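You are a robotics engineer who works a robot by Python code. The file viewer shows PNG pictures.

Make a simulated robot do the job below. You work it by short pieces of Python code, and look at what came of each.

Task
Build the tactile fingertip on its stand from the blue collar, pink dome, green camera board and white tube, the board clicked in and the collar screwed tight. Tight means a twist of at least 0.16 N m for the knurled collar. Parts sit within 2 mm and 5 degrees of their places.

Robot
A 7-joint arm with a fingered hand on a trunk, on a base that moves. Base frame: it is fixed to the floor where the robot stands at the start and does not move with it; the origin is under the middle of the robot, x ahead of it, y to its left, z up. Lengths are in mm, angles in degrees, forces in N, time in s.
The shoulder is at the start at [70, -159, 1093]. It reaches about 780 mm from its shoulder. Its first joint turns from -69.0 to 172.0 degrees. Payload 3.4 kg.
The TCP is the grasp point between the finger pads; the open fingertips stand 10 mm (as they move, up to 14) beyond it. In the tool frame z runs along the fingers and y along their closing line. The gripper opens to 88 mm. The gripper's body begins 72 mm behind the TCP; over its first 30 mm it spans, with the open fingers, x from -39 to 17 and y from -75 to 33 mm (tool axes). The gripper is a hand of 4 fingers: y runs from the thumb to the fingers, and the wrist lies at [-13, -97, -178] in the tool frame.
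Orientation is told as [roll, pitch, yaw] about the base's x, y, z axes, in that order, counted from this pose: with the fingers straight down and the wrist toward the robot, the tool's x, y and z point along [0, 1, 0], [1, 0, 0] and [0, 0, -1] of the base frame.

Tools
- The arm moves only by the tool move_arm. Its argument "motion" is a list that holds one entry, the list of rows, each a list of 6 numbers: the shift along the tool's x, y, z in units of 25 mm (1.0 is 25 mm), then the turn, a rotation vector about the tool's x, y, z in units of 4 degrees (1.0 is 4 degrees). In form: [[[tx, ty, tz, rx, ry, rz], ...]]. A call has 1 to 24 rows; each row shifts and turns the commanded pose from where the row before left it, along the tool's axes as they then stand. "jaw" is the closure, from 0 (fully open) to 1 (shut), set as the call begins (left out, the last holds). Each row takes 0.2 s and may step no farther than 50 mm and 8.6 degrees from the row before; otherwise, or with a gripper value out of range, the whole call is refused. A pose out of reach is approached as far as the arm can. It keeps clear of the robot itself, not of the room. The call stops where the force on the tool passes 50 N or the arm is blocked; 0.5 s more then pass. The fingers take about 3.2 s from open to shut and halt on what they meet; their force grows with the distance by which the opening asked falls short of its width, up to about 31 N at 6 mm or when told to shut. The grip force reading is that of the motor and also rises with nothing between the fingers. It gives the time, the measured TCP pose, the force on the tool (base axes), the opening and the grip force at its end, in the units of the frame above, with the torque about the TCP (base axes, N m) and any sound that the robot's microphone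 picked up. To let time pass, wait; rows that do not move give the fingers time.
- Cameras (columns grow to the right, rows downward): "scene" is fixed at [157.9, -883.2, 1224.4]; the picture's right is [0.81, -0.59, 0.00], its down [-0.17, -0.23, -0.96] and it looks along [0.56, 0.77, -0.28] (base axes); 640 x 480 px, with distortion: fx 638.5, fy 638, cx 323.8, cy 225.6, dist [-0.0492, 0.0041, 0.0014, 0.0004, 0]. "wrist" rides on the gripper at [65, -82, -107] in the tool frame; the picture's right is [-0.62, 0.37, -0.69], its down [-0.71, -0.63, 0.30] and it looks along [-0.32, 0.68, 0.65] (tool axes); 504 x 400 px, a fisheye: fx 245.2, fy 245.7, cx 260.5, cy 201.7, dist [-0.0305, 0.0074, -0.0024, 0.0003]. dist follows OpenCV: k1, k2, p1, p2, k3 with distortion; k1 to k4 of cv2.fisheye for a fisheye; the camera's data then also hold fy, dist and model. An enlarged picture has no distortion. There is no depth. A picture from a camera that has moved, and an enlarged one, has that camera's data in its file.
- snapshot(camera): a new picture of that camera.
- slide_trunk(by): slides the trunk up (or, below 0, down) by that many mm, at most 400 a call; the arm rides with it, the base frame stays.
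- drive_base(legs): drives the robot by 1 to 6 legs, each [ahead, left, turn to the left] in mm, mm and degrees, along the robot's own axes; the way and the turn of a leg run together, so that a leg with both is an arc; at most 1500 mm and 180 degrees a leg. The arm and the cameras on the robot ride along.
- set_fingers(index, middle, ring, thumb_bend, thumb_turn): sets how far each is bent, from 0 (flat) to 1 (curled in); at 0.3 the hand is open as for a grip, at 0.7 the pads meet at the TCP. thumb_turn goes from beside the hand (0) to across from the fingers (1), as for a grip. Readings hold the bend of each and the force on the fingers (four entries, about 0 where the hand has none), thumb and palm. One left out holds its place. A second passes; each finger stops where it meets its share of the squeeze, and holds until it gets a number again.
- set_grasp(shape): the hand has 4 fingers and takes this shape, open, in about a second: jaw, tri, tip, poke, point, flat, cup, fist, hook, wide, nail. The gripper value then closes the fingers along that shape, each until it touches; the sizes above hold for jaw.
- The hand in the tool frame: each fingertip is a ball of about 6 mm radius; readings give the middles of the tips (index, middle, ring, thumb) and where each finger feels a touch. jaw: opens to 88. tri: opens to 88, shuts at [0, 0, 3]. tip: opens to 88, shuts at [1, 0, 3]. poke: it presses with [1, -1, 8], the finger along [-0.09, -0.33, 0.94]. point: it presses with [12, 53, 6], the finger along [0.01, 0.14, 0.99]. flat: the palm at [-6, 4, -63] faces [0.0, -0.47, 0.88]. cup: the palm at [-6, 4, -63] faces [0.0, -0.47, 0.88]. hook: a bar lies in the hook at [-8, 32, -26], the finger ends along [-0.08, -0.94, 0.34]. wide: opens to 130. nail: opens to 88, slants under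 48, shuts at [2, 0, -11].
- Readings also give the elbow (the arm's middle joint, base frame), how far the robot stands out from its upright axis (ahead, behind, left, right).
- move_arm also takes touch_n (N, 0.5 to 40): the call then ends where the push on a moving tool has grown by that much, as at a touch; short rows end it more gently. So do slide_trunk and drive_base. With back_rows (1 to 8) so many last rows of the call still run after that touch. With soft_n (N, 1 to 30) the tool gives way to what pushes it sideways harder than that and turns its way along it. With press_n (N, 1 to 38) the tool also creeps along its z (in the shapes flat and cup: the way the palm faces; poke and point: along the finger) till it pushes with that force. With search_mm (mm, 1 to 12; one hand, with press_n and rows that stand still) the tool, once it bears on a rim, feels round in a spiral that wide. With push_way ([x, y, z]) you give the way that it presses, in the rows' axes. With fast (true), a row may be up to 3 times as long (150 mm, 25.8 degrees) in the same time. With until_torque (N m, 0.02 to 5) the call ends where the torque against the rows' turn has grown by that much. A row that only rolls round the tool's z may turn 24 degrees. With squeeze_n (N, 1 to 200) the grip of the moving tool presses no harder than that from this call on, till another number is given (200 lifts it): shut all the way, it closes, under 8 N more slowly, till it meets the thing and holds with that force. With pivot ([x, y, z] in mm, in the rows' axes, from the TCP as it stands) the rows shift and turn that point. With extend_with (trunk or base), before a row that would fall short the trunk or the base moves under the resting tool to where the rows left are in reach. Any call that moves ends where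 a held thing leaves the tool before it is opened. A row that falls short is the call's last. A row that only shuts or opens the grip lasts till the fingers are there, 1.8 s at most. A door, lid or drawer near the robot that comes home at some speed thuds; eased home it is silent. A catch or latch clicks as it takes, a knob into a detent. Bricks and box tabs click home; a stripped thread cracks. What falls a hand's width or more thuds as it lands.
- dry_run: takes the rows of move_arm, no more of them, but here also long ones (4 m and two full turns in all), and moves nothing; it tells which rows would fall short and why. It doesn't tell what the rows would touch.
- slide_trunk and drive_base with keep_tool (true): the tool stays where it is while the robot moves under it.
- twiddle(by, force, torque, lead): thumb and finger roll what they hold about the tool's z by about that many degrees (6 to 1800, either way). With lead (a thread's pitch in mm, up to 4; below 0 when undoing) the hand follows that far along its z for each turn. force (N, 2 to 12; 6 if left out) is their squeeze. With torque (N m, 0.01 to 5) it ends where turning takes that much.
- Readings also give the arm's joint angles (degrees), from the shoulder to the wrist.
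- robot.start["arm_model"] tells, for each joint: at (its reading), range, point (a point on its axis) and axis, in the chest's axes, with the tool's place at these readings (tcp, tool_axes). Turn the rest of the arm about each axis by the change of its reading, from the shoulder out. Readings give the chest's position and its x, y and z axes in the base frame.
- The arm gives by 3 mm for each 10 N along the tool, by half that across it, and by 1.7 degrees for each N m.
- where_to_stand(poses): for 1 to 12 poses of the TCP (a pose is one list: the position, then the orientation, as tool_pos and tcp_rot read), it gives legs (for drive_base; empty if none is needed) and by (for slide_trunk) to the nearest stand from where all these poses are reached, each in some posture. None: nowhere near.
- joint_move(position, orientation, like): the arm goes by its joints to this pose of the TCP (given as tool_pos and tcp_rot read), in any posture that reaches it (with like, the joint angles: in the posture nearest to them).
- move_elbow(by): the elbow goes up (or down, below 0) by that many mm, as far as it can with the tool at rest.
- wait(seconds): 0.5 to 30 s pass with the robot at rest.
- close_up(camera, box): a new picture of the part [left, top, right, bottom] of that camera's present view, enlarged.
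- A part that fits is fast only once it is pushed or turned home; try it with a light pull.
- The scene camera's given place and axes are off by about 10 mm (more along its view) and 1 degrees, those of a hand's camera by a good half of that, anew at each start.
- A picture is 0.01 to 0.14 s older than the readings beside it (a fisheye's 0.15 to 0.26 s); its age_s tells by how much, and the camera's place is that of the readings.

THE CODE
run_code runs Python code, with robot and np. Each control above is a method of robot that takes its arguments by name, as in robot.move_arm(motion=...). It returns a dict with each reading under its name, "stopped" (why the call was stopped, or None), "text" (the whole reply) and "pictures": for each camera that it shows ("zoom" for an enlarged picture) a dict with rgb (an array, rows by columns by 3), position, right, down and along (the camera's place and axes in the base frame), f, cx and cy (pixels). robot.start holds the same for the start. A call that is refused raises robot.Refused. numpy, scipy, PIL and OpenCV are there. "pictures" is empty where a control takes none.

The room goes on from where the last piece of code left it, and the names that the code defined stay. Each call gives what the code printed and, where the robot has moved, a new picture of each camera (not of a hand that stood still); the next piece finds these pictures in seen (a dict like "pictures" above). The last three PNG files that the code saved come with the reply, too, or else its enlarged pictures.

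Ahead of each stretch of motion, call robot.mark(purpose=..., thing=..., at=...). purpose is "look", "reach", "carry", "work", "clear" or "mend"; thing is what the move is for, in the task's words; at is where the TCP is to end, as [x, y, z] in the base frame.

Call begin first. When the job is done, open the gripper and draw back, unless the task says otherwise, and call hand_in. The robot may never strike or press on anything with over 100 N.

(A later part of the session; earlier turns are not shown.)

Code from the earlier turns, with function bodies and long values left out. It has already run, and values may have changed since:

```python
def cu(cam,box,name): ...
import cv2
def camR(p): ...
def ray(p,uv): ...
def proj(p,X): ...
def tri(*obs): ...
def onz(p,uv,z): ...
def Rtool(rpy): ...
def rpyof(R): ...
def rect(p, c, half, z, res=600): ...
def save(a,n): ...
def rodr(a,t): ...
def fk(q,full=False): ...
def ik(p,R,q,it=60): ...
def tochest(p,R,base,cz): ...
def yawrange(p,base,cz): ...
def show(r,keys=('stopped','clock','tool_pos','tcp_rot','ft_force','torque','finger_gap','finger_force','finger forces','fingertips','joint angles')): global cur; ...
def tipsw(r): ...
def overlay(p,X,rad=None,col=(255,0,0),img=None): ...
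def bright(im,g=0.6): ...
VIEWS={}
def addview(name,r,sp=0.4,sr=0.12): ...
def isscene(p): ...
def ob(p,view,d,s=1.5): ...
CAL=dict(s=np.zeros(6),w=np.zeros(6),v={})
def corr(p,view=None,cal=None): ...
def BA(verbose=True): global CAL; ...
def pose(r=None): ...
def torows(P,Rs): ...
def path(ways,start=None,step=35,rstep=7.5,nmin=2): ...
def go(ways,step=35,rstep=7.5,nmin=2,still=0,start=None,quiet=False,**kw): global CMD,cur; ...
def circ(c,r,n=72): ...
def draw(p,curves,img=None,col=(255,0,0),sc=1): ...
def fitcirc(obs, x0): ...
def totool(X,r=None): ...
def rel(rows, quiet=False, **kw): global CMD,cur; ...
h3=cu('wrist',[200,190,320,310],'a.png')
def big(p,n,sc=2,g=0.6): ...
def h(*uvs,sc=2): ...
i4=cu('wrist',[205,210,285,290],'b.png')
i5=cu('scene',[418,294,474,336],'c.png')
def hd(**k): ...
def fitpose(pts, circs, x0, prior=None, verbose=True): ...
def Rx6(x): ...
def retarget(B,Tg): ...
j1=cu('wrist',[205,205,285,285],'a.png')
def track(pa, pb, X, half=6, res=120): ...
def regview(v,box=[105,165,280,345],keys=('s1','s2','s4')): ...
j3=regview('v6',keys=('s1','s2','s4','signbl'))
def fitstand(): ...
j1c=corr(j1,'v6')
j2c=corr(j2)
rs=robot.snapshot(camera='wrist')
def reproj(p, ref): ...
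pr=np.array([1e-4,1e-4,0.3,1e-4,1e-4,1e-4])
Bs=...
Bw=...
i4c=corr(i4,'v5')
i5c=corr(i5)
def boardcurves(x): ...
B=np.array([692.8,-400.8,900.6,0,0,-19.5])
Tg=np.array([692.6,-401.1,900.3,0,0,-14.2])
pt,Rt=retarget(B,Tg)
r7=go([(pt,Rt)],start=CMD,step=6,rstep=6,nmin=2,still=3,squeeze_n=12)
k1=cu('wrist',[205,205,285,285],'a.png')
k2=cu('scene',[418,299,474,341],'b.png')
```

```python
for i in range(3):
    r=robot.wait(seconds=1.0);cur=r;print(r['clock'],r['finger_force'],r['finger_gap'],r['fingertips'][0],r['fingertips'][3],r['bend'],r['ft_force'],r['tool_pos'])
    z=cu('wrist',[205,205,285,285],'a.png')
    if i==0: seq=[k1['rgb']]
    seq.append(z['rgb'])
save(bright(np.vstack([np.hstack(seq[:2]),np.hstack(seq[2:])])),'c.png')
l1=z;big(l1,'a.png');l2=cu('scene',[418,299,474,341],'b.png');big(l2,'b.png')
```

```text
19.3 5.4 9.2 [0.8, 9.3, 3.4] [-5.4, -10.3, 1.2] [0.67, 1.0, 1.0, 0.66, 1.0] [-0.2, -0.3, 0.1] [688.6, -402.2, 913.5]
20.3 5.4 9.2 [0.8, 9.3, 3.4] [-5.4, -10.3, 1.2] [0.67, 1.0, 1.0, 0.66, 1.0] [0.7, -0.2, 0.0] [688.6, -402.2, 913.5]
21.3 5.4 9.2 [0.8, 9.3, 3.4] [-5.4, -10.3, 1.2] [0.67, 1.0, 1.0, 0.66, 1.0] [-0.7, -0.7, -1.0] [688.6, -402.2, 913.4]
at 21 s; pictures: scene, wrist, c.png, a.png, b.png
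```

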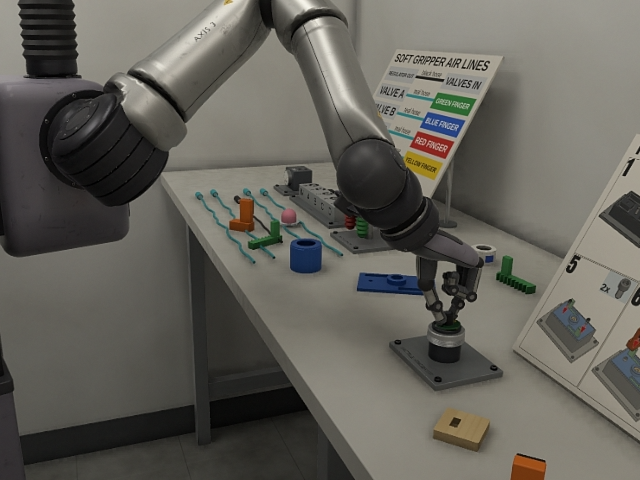

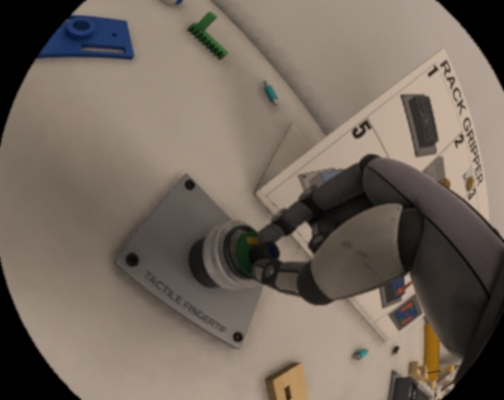

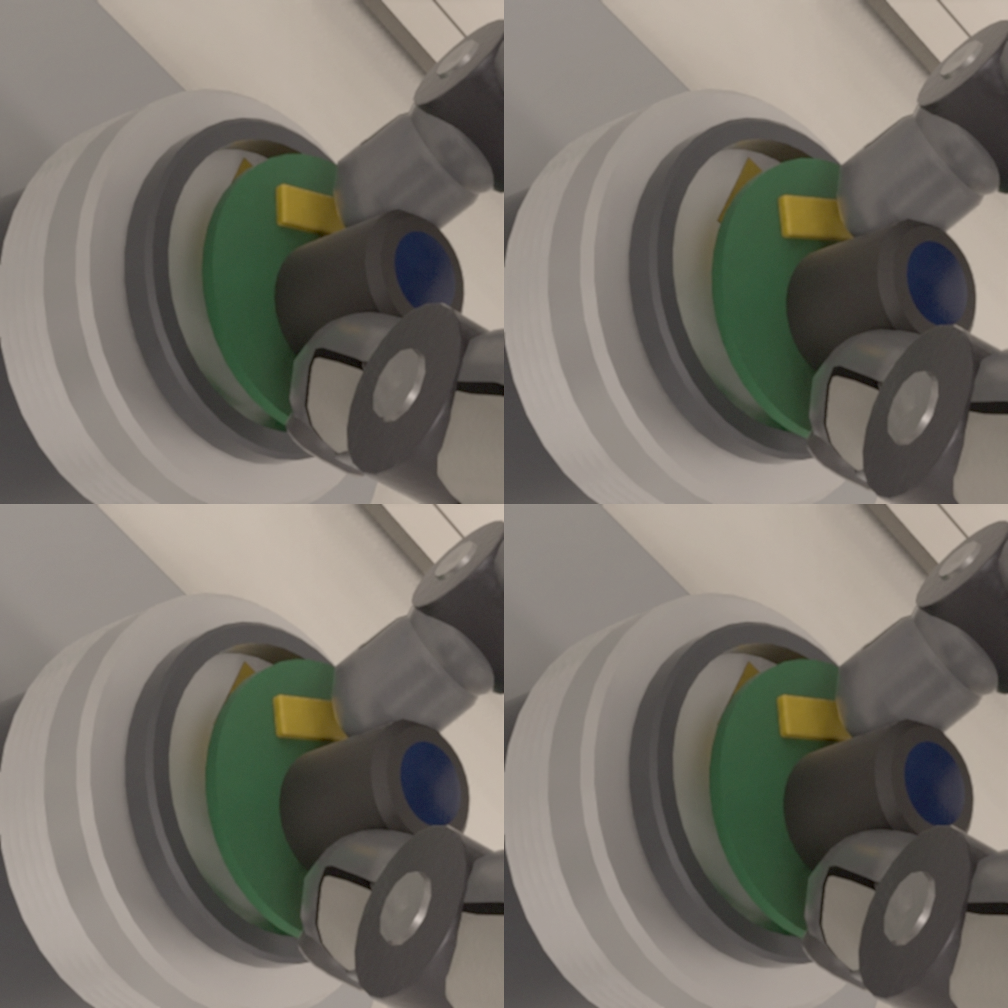

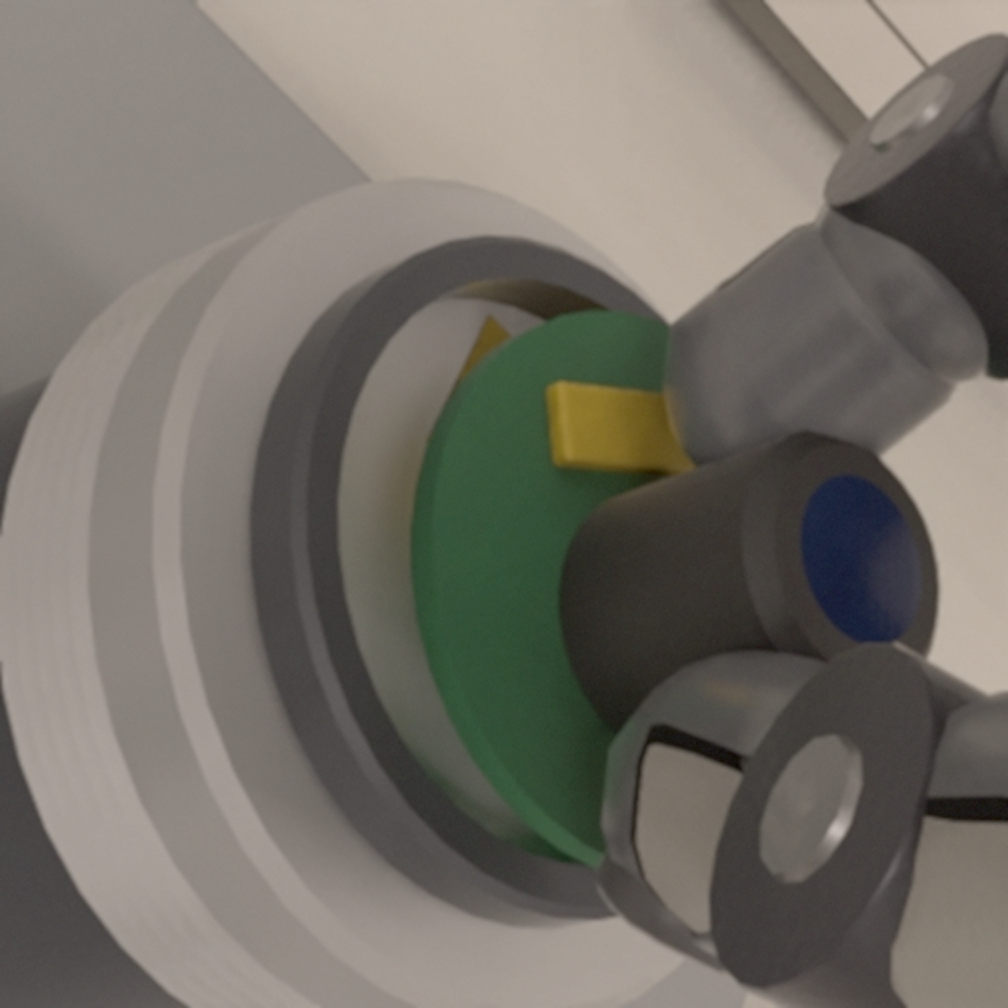

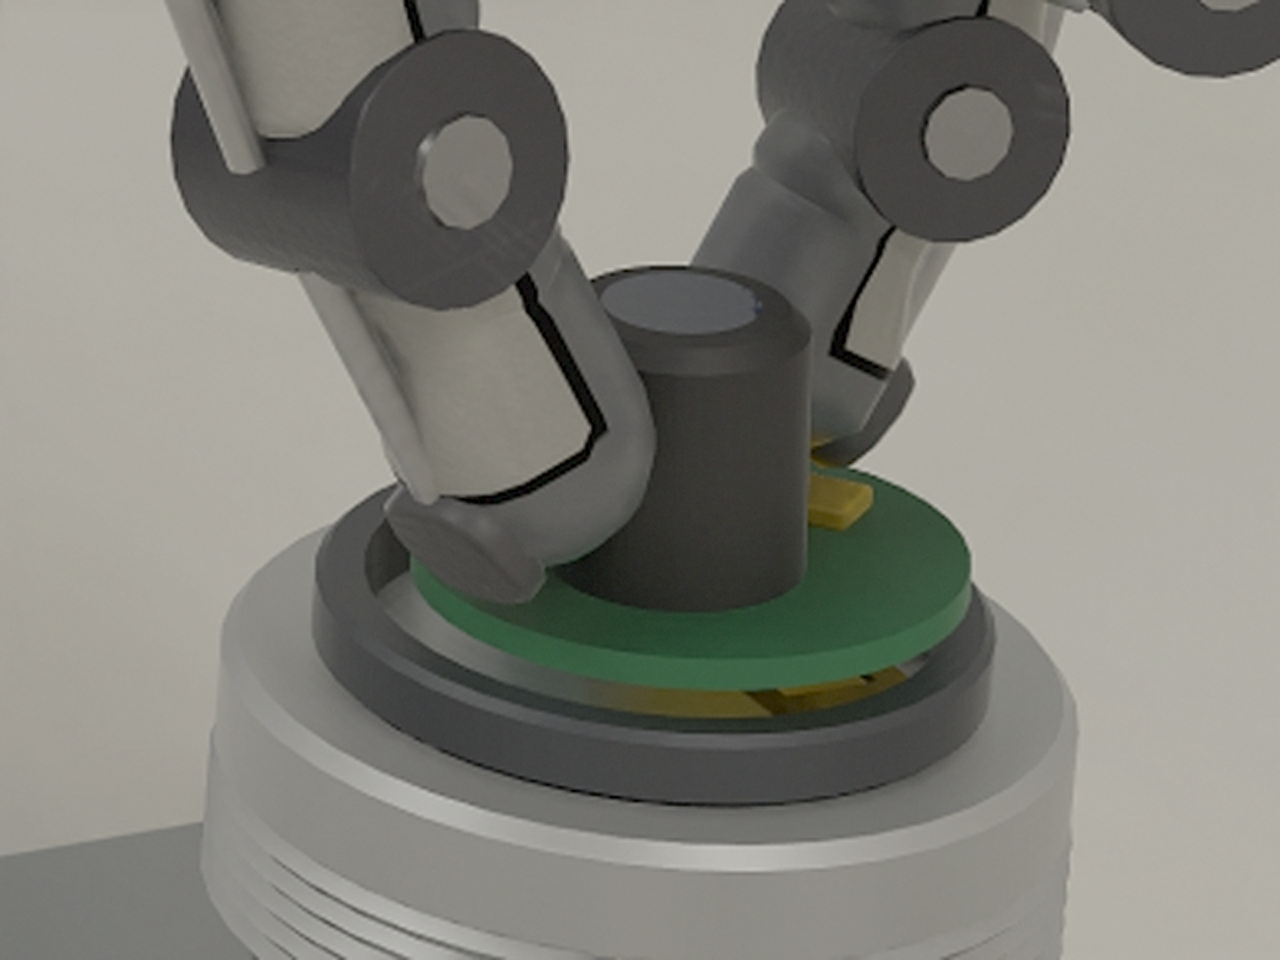

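```python
r8=cur;addview('v8',r8,1.0,0.15)
VIEWS['v6'].update(sp=2,sr=1);VIEWS['v5'].update(sp=1.5,sr=0.4);VIEWS['v2'].update(sp=1.5,sr=0.4);VIEWS['v3'].update(sp=1,sr=0.2);VIEWS['v4'].update(sp=1);VIEWS['v7'].update(sp=1)
l3=regview('v8',keys=('s1','s2','s4','signbl'))
ob(l1,'v8',hd(lens8=(861,558),k2=(490,315)),1.5);ob(l2,None,hd(lens8=(681,304)),1.5)
BA();ST=fitstand()
l1c=corr(l1,'v8');l2c=corr(l2)
pw=[(l1c,h((861,558))[0],(-2,0,14.1)),(l1c,h((560,380))[0],(9.5,6.1,1)),(l1c,h((566,465))[0],(5.5,6.1,1))]
ps=[(l2c,h((681,304))[0],(-2,0,14.1)),(l2c,h((872,488))[0],(9.5,-6.1,1)),(l2c,h((845,515))[0],(5.5,-6.1,1))]
cw=[(l1c,h((600,311),(660,320),(445,440),(434,560),(456,690),(520,798),(590,849)),(0,0,0),14),(l1c,h((411,560),(440,700),(510,812),(590,862)),(0,0,-1.6),14)]
cs=[(l2c,h((900,487),(970,560),(900,630),(720,658),(600,647),(480,610)),(0,0,0),14),(l2c,h((900,659),(720,687),(600,677),(480,639)),(0,0,-1.6),14)]
B8=fitpose(pw+ps,cw+cs,[692,-403,901,0,0,20]);fitpose(pw,cw,B8,pr);fitpose(ps,cs,B8,pr)
print(fitcirc([(l1c,h((337,500),(350,630),(400,745),(470,822),(365,375),(420,308)))],[693,-401,ST[2]+3.8,14.7]))
save(draw(l2c,boardcurves(B8),sc=2),'a.png');save(draw(l1c,boardcurves(B8)+[circ(ST[:3]+[0,0,3.8],14.7)],sc=2),'b.png')
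```

```text
s1 [154.559 226.231] [-1.059 -1.361  0.   ] 0.99
s2 [403.678 405.712] [-0.958 -1.563  0.   ] 0.99
s4 [304.848  54.1  ] [-1.361 -1.059  0.   ] 0.98
signbl [441.961  72.29 ] [-0.857 -0.655  0.   ] 0.97
cost 62.80761570522667 331
s [ 4.302 -5.976 23.597 -0.483 -0.151 -0.996] [3.159 2.44  3.28  0.179 0.266 0.182]
w [-6.819  1.642 10.195  0.164 -0.339  0.247] [0.584 0.739 0.978 0.227 0.197 0.227]
v0 [ 1.235 -0.073  1.328 -0.253 -0.34   0.164]
v1 [-4.185 -2.758  0.241  0.301  0.845  0.074]
v2 [-0.089 -1.05  -0.917 -0.199 -0.1    0.293]
v3 [-0.078  0.958  0.041  0.072  0.064 -0.083]
v4 [-0.6    0.016  0.677  0.046  0.022 -0.019]
v5 [-0.063 -1.598 -0.835 -0.199 -0.031  0.276]
v6 [ 0.128  0.202  1.333 -0.024  0.01  -0.551]
v7 [ 0.669  0.411 -0.015 -0.014 -0.032 -0.019]
v8 [ 0.655  0.253 -0.4   -0.042 -0.11  -0.023]
bc1 [ 572.7 -504.4  858.9] [0.7 0.9 1. ]
bc2 [ 591.5 -543.6  859.8] [0.7 0.8 1. ]
bh [ 777.7 -161.8  852.6] [3.  2.9 2.2]
collar [733.9 -46.1 889.6] [3.1 3.6 2.2]
g1 [875.1  60.2 856.2] [4.6 4.9 2.6]
g2 [851.4 -32.3 856.2] [4.1 4.1 2.6]
g3 [939.5 -59.7 856.2] [4.6 4.1 2.6]
h3 [815.1 -39.7 851. ] [4.  4.1 2.7]
ih2 [ 587.7 -483.5  921. ] [0.7 0.9 0.9]
ih3 [ 588.8 -492.2  882.8] [0.7 0.8 0.8]
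ih4 [ 588.9 -501.6  881.4] [0.8 0.8 0.9]
k1 [ 696.8 -394.9  892.7] [0.7 0.7 0.7]
k2 [ 705.2 -397.1  892.7] [0.7 0.7 0.7]
lens [ 602.9 -515.4  874.8] [0.6 0.7 0.8]
lens4 [ 602.6 -514.9  875.6] [0.8 0.9 0.9]
lens5 [ 692.  -400.   927.2] [0.7 0.7 0.7]
lens8 [ 689.3 -404.8  914.5] [0.6 0.6 0.7]
m1 [ 603.  -502.7  861.9] [0.7 0.7 0.8]
m2 [ 592.1 -508.   861.9] [0.6 0.7 0.8]
m24 [ 591.3 -509.1  862.3] [0.8 0.8 0.9]
mh3 [ 605.1 -509.5  900.6] [0.7 0.8 0.8]
mh4 [ 603.4 -514.9  904.4] [0.8 0.9 0.9]
ring [ 692.4 -401.7  896.1] [0.8 0.7 0.8]
s1 [ 667.5 -347.1  859. ] [0.8 0.8 0.7]
s2 [ 644.4 -438.4  859. ] [0.6 0.6 0.7]
s3 [ 716.2 -456.7  859. ] [0.7 0.7 0.7]
s4 [ 739. -365.  859.] [0.9 0.8 0.7]
signbl [ 780.2 -431.8  852.7] [0.9 0.8 0.9]
th2 [ 607.7 -544.2  926. ] [0.9 0.9 1. ]
th3 [ 607.5 -541.2  888.5] [0.8 0.8 0.9]
th4 [ 602.4 -535.   887.6] [0.8 0.9 0.9]
tube [1000.3 -194.4  873.4] [4.6 3.7 2.4]
big v1 k1 [-2.292  1.526]
big v1 0 [0.028 2.211]
big v1 3 [-2.395 -2.144]
big v2 lens [-2.637  0.196]
pose [ 692.24 -401.81  892.65    0.17    0.42  -14.04] rms 0.14 max 0.34
pose [ 691.3  -404.84  900.43   -3.12   -0.89   20.16] rms 0.1 max 0.3
pose [ 691.06 -404.57  900.95   -3.97   -1.55   20.28] rms 0.1 max 0.23
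pose [ 691.27 -405.03  900.38   -3.84   -0.51   21.98] rms 0.02 max 0.04
(array([ 692.25, -402.35,  896.45,   15.06]), np.float64(0.09))
at 21 s; pictures: c.png, a.png, b.png
```

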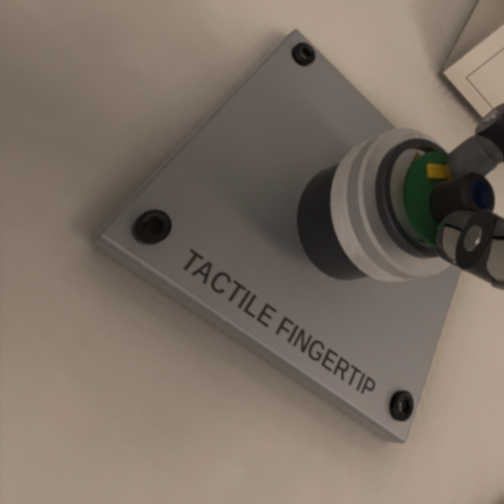

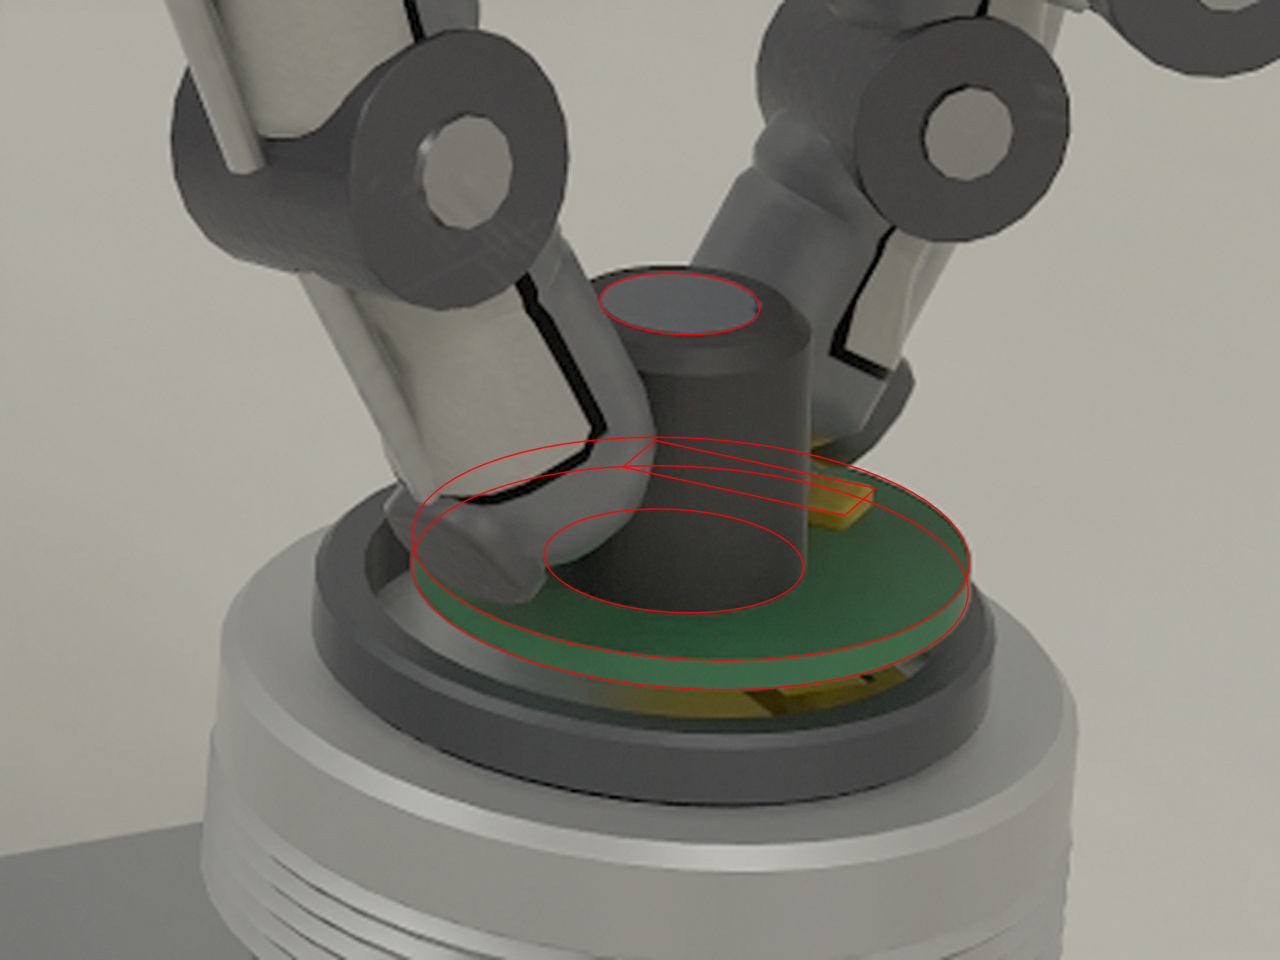

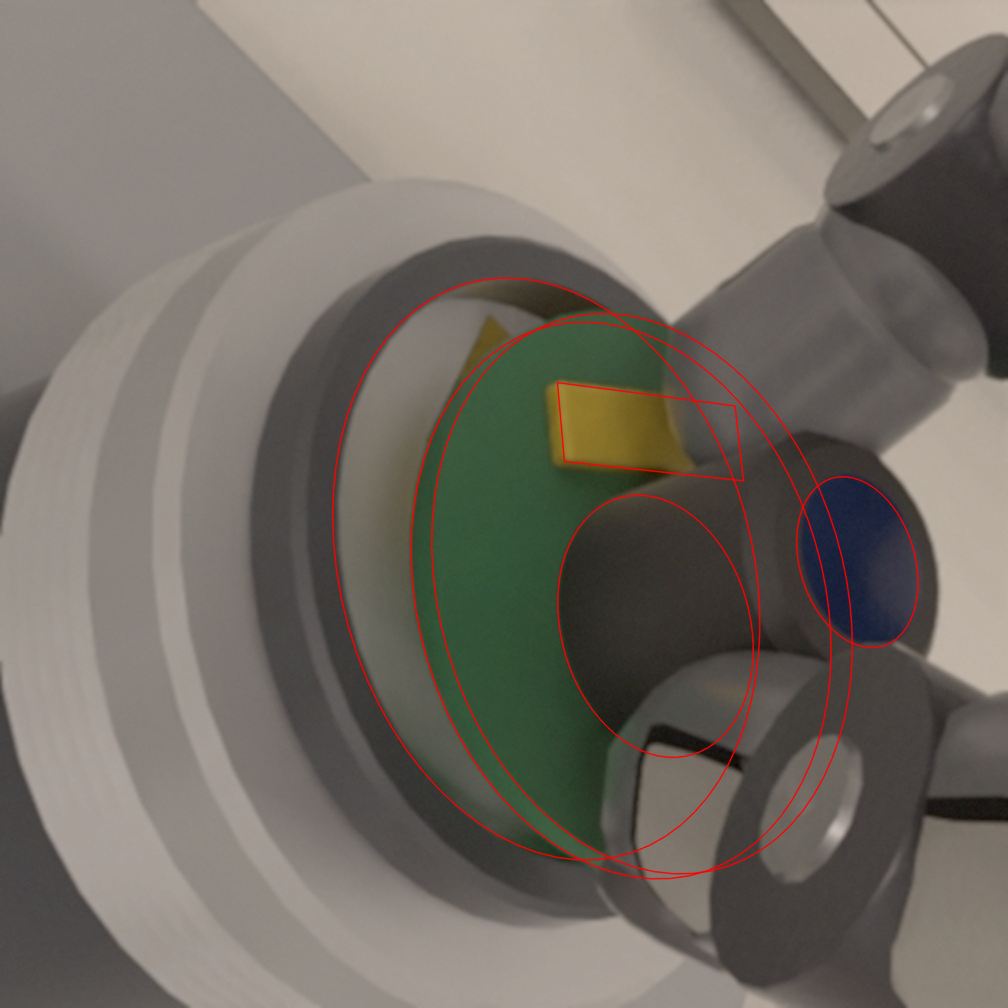

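```python
B=np.array([691.3,-404.8,900.4,-3.5,-0.9,21.5]);Tg=np.array([692.25,-401.85,900.8,0.1,0.2,-14.2])
pt,Rt=retarget(B,Tg);print(pt,rpyof(Rt))
d=robot.dry_run(motion=[path([(pt,Rt)],CMD,6,5)]);print(d['text'])
if 'every row is in reach' in d['text']:
    robot.mark(purpose='mend',thing='green camera board',at=pt.round(1).tolist())
    r9=go([(pt,Rt)],start=CMD,step=6,rstep=5,still=4)
    addview('v9',r9,1.0,0.15)
    m1=cu('wrist',[205,205,285,285],'a.png');big(m1,'a.png')
    m2=cu('scene',[418,299,474,341],'b.png');big(m2,'b.png')
    m3=regview('v9',box=[100,165,290,355],keys=('s1','s2','s4','signbl'))
```

```text
[ 692.951 -400.584  911.955] [  2.331  -1.203 -51.961]
every row is in reach
fingertips at the last pose, as now bent (base frame): [[699.0, -406.0, 911.0], [684.0, -403.0, 962.0], [672.0, -411.0, 968.0], [682.0, -395.0, 911.0]]
13 rows
stopped None
clock 24.0
tool_pos [691.9, -398.9, 914.1]
tcp_rot [2.2, -1.2, -52.0]
ft_force [-0.3, -0.9, -0.8]
torque [-0.01, 0.02, -0.04]
finger_gap 9.2
finger_force 5.0
finger forces [5.1, 0.0, 0.0, 0.0, 5.0, 0.0]
fingertips [[0.8, 9.3, 3.4], [-7.1, -2.7, -49.0], [-21.2, -2.8, -55.3], [-5.4, -10.3, 1.2]]
joint angles [141.6, -10.8, -47.6, 132.9, -54.2, 24.2, 85.8]
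s1 [222.448 338.977] [0.454 0.756 0.   ] 0.98
s2 [458.124 294.164] [0.857 0.655 0.   ] 0.98
s4 [234.439  92.652] [1.361 0.655 0.   ] 0.98
signbl [357.141   8.171] [ 0.353 -0.857  0.   ] 0.55
at 24 s; pictures: scene, wrist, a.png, b.png, c.png
```

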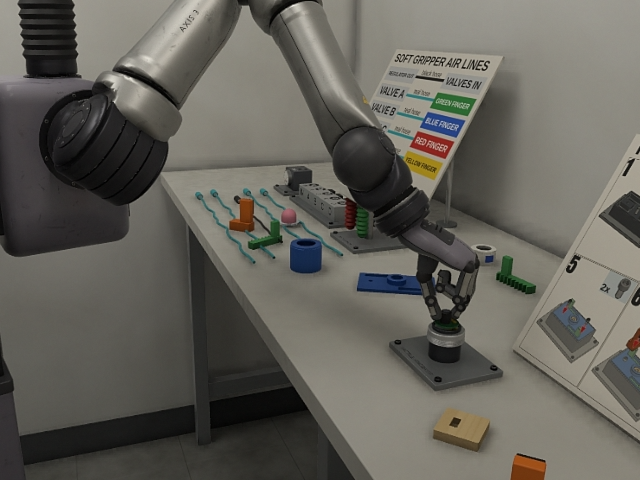

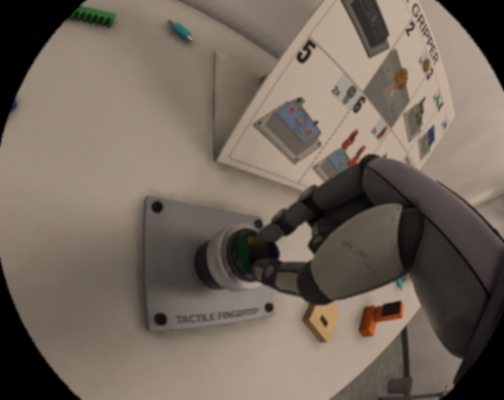

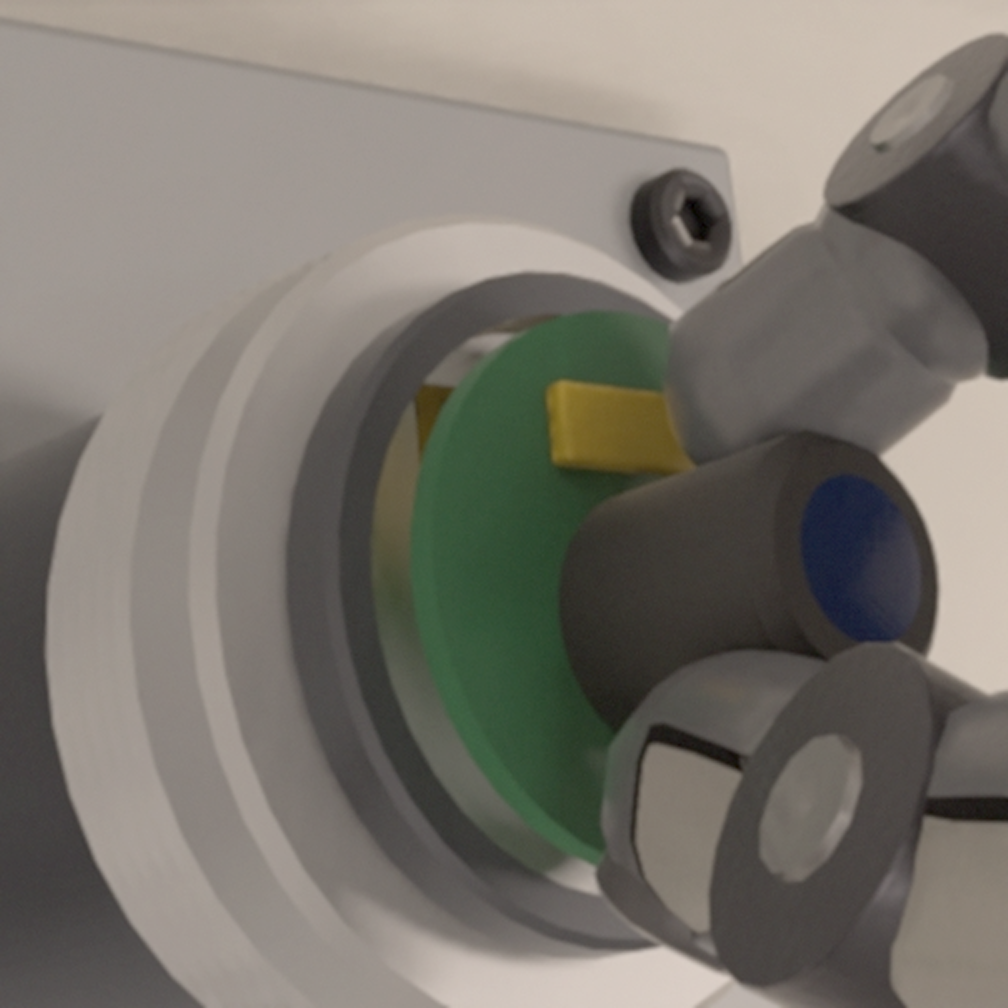

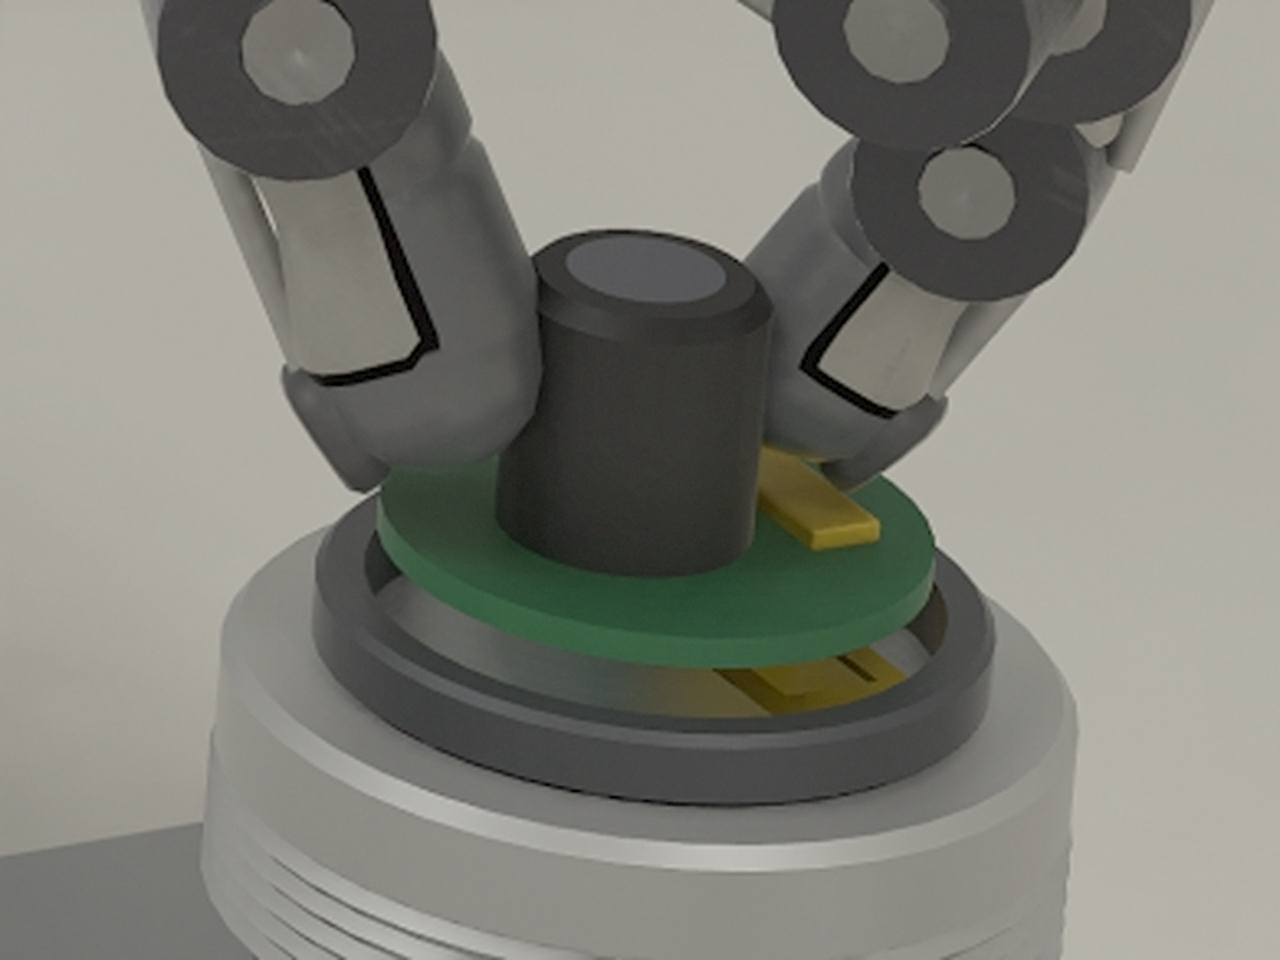

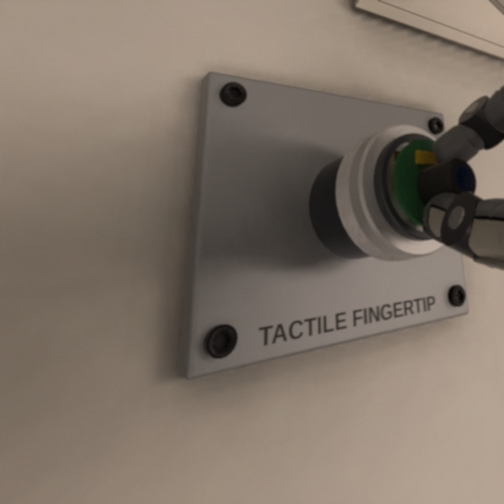

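```python
ob(m1,'v9',hd(lens9=(861,558),s3=(694,221)),1.5);ob(m2,None,hd(lens9=(646,269)),1.5)
BA(False);ST=fitstand();print(CAL['v']['v9'])
m1c=corr(m1,'v9');m2c=corr(m2)
pw=[(m1c,)+a[1:] for a in pw];cw=[(m1c,)+a[1:] for a in cw]
ps=[(m2c,h((646,269))[0],(-2,0,14.1)),(m2c,h((879,521))[0],(9.5,-6.1,1)),(m2c,h((812,532))[0],(5.5,-6.1,1))]
cs=[(m2c,h((900,488),(935,545),(880,609),(720,638),(600,627),(460,582)),(0,0,0),14),(m2c,h((900,626),(720,667),(600,655),(460,610)),(0,0,-1.6),14)]
B9=fitpose(pw+ps,cw+cs,[692,-403,901,0,0,-14]);fitpose(pw,cw,B9,pr);fitpose(ps,cs,B9,pr)
print(fitcirc([(m1c,h((373,560),(385,660),(430,770),(500,848),(385,455),(440,360)))],[693,-401,ST[2]+3.8,14.7]))
save(draw(m2c,boardcurves(B9)+[circ(ST[:3]+[0,0,3.8],14.7)],sc=2),'a.png');save(draw(m1c,boardcurves(B9)+[circ(ST[:3]+[0,0,3.8],14.7)],sc=2),'b.png')
```

```text
pose [ 692.48 -401.7   892.64    0.17    0.3   -14.08] rms 0.14 max 0.35
[-0.506 -0.707 -0.434 -0.057  0.047 -0.027]
pose [ 691.87 -401.97  900.83   -0.09    0.13  -14.86] rms 0.12 max 0.35
pose [ 691.76 -401.37  901.53   -0.39    0.16  -15.41] rms 0.11 max 0.23
pose [ 691.96 -401.94  900.88    0.62    0.27  -13.85] rms 0.04 max 0.12
(array([ 691.89, -403.01,  896.44,   15.29]), np.float64(0.1))
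at 24 s; pictures: a.png, b.png
```

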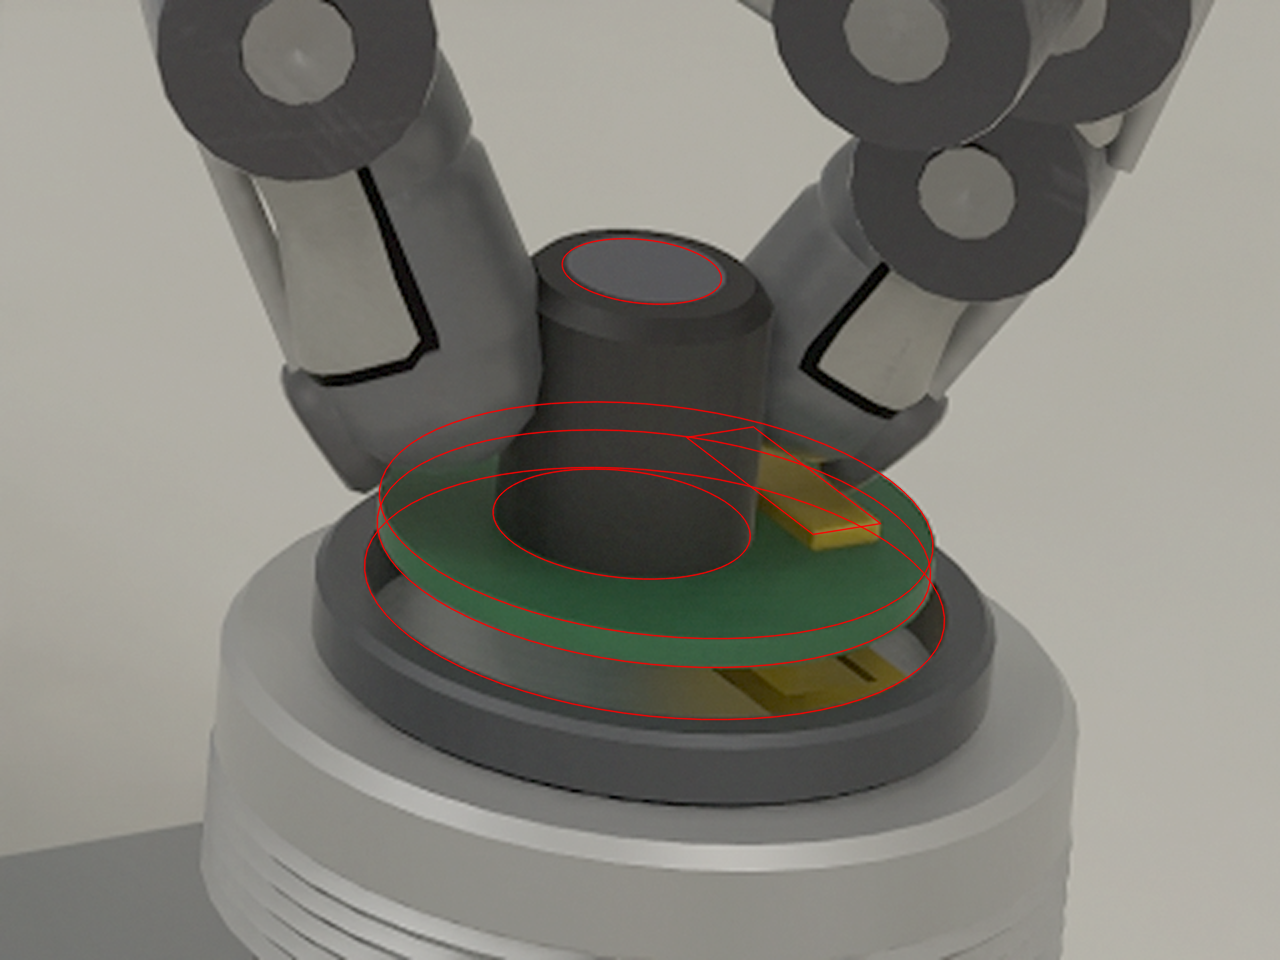

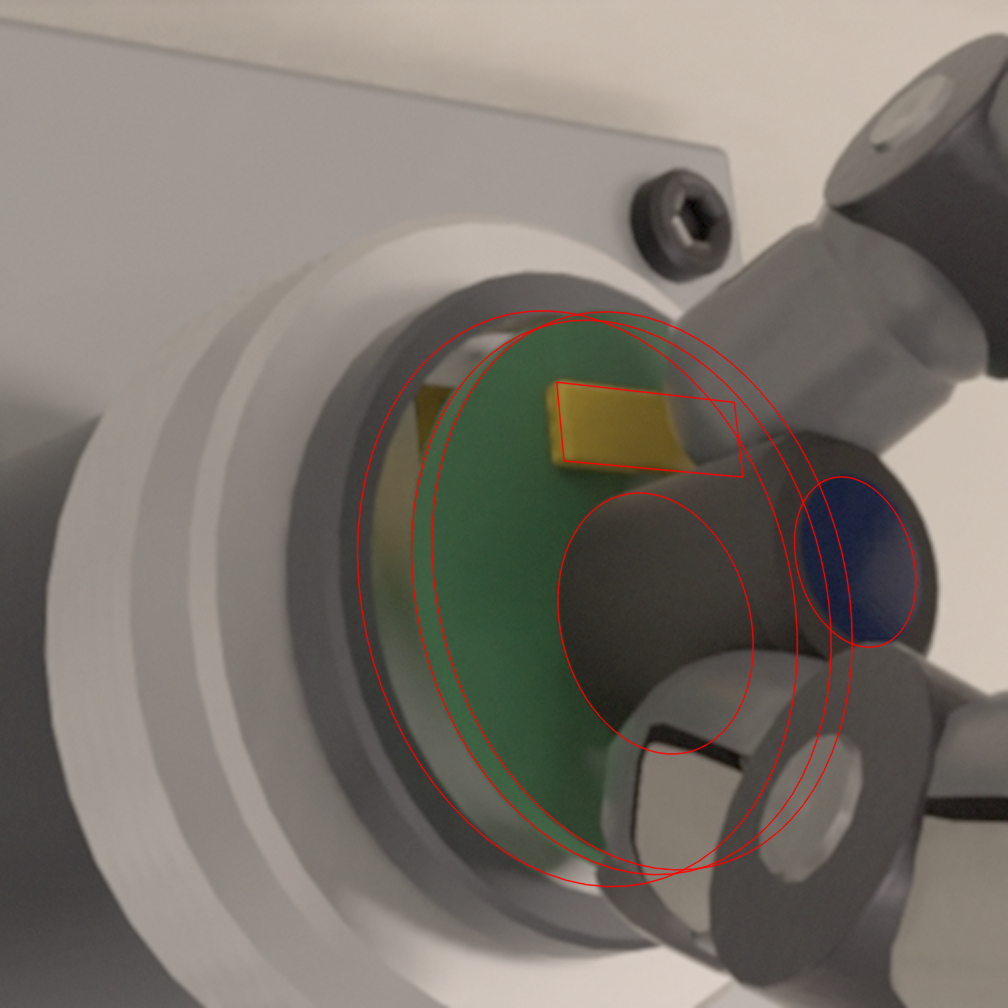

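```python
def relw(ds,**kw):
    R=CMD[1];return rel([list(R.T@np.array(d,float)) for d in ds],**kw)
robot.mark(purpose='work',thing='green camera board',at=(CMD[0]+[0.4,0,-7]).round(1).tolist())
r10=relw([[0.4,0,-1]]+[[0,0,-0.8]]*9+[[0,0,0]]*3,touch_n=6)
n1=cu('wrist',[205,205,285,285],'a.png');big(n1,'a.png')
n2=cu('scene',[418,299,474,341],'b.png');big(n2,'b.png')
```

```text
stopped None
clock 27.0
tool_pos [694.0, -397.6, 907.6]
tcp_rot [2.1, -1.1, -52.1]
ft_force [-0.4, 3.3, 3.3]
torque [-0.01, 0.0, -0.07]
finger_gap 8.5
finger_force 11.9
finger forces [8.1, 0.0, 0.0, 0.1, 15.6, 0.1]
fingertips [[2.4, 7.2, 3.5], [-7.3, -1.6, -50.4], [-21.2, -2.8, -55.3], [-8.0, -9.3, 0.9]]
joint angles [139.4, -10.9, -47.6, 132.7, -51.8, 25.5, 84.9]
cmd [ 693.4 -400.6  903.8] [  2.3  -1.2 -52. ]
  >> mean force: [-0.78, 2.13, 4.0]
  >> touch: [[0.7, 5.1, 1.8], -, -, [-6.6, -6.9, 2.3]]
  >> joints allow a turn about the tool's z of: [200.0, -350.0]
  >> heard: snap
at 27 s; pictures: scene, wrist, a.png, b.png
```

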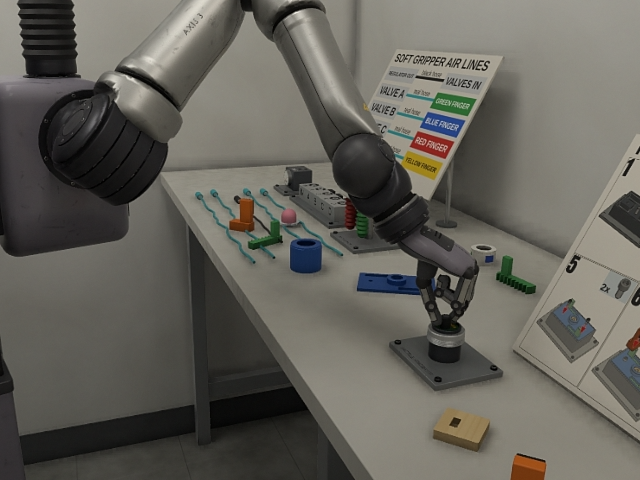

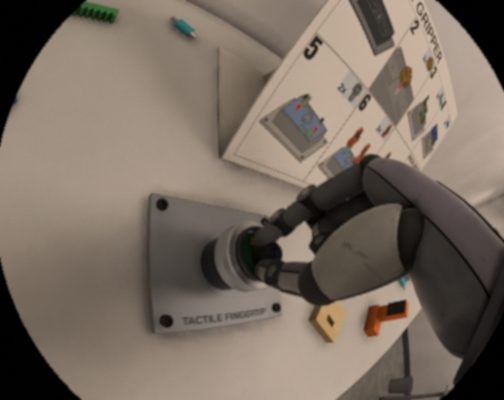

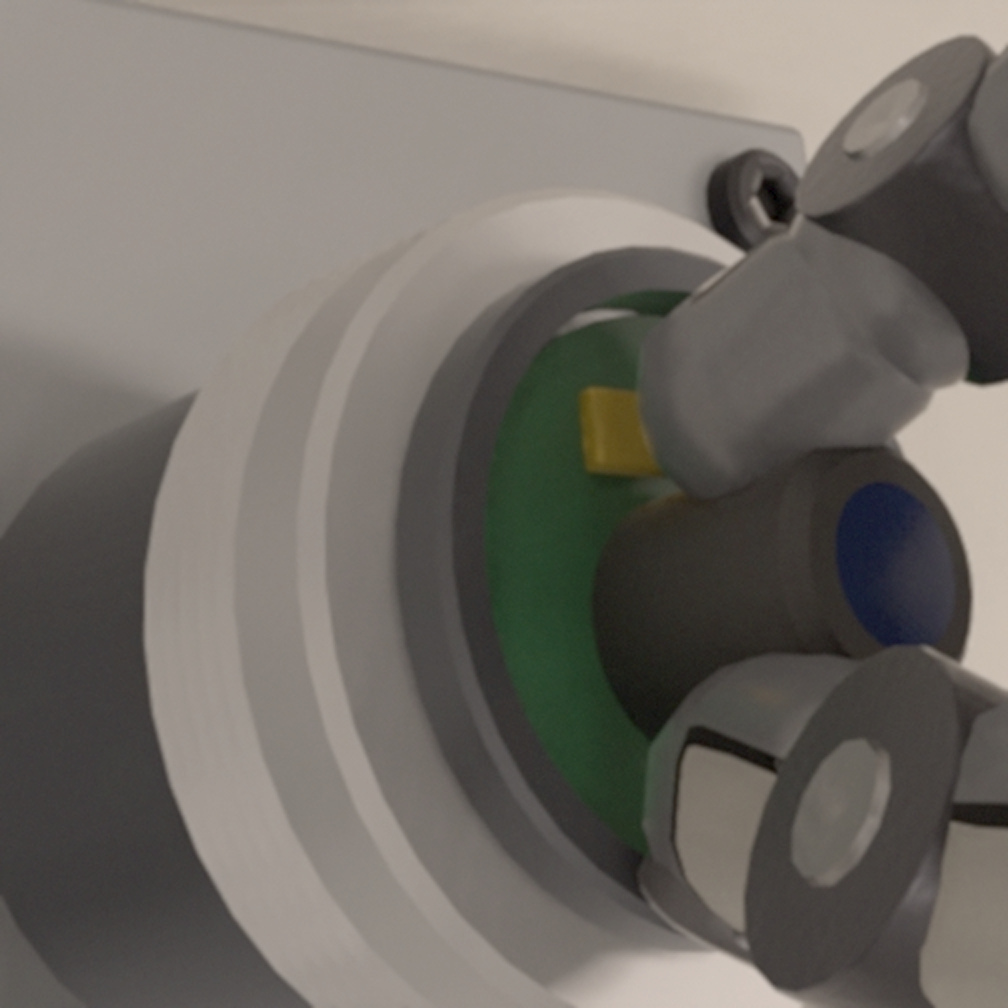

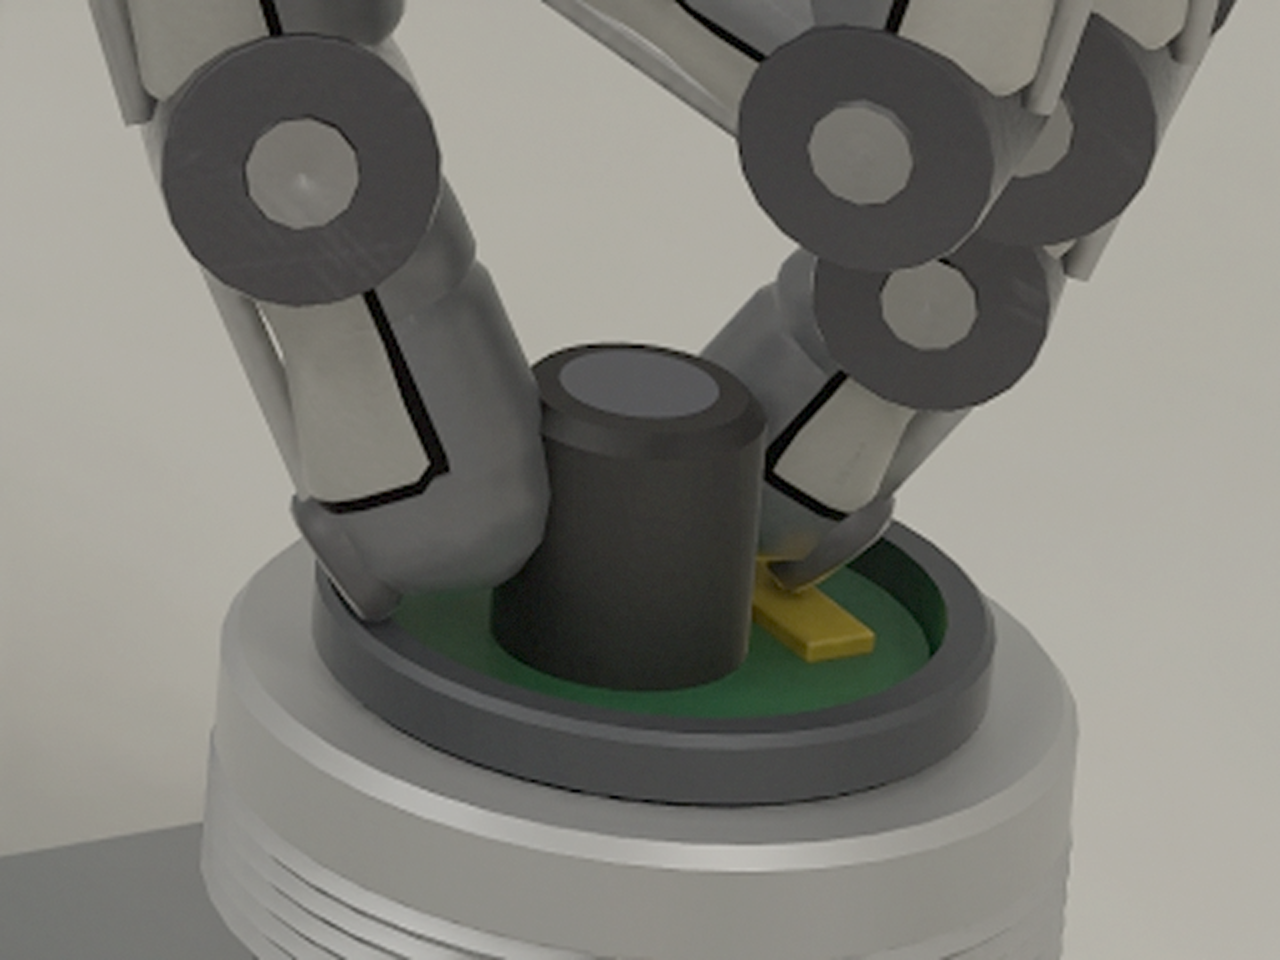

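```python
n2c=corr(n2)
def zat(p,uv,xy):
    o,d=ray(p,uv);t=((np.array(xy)-o[:2])@d[:2])/(d[:2]@d[:2]);return (o+t*d).round(2)
lensxy=ST[:2]-2*np.array([np.cos(np.radians(-14.2)),np.sin(np.radians(-14.2))])
print(lensxy,zat(n2c,h((640,385))[0],lensxy),'expect z',ST[2]-0.2+1.6+14.1)
r11=relw([[0,0,1.1]]*2+[[0,0,0]]*5)
n3=cu('scene',[418,299,474,341],'b.png');big(n3,'b.png')
```

```text
[ 690.537 -401.213] [ 690.68 -401.37  908.32] expect z 908.1445380233729
stopped None
clock 28.5
tool_pos [693.9, -397.9, 907.9]
tcp_rot [2.1, -1.0, -52.0]
ft_force [0.7, 3.6, 0.7]
torque [0.0, 0.0, -0.06]
finger_gap 8.5
finger_force 11.3
finger forces [8.3, 0.0, 0.0, 0.0, 13.1, 0.0]
fingertips [[2.4, 7.2, 3.5], [-7.3, -1.6, -50.4], [-21.2, -2.8, -55.3], [-8.0, -9.3, 0.9]]
joint angles [139.6, -10.8, -47.6, 132.7, -52.0, 25.4, 84.9]
cmd [ 693.4 -400.6  906. ] [  2.3  -1.2 -52. ]
  >> mean force: [0.24, 2.82, 0.65]
  >> touch: [[0.7, 5.5, 2.2], -, -, [-6.6, -5.7, 1.6]]
  >> joints allow a turn about the tool's z of: [200.0, -350.0]
at 29 s; pictures: scene, wrist, b.png
```

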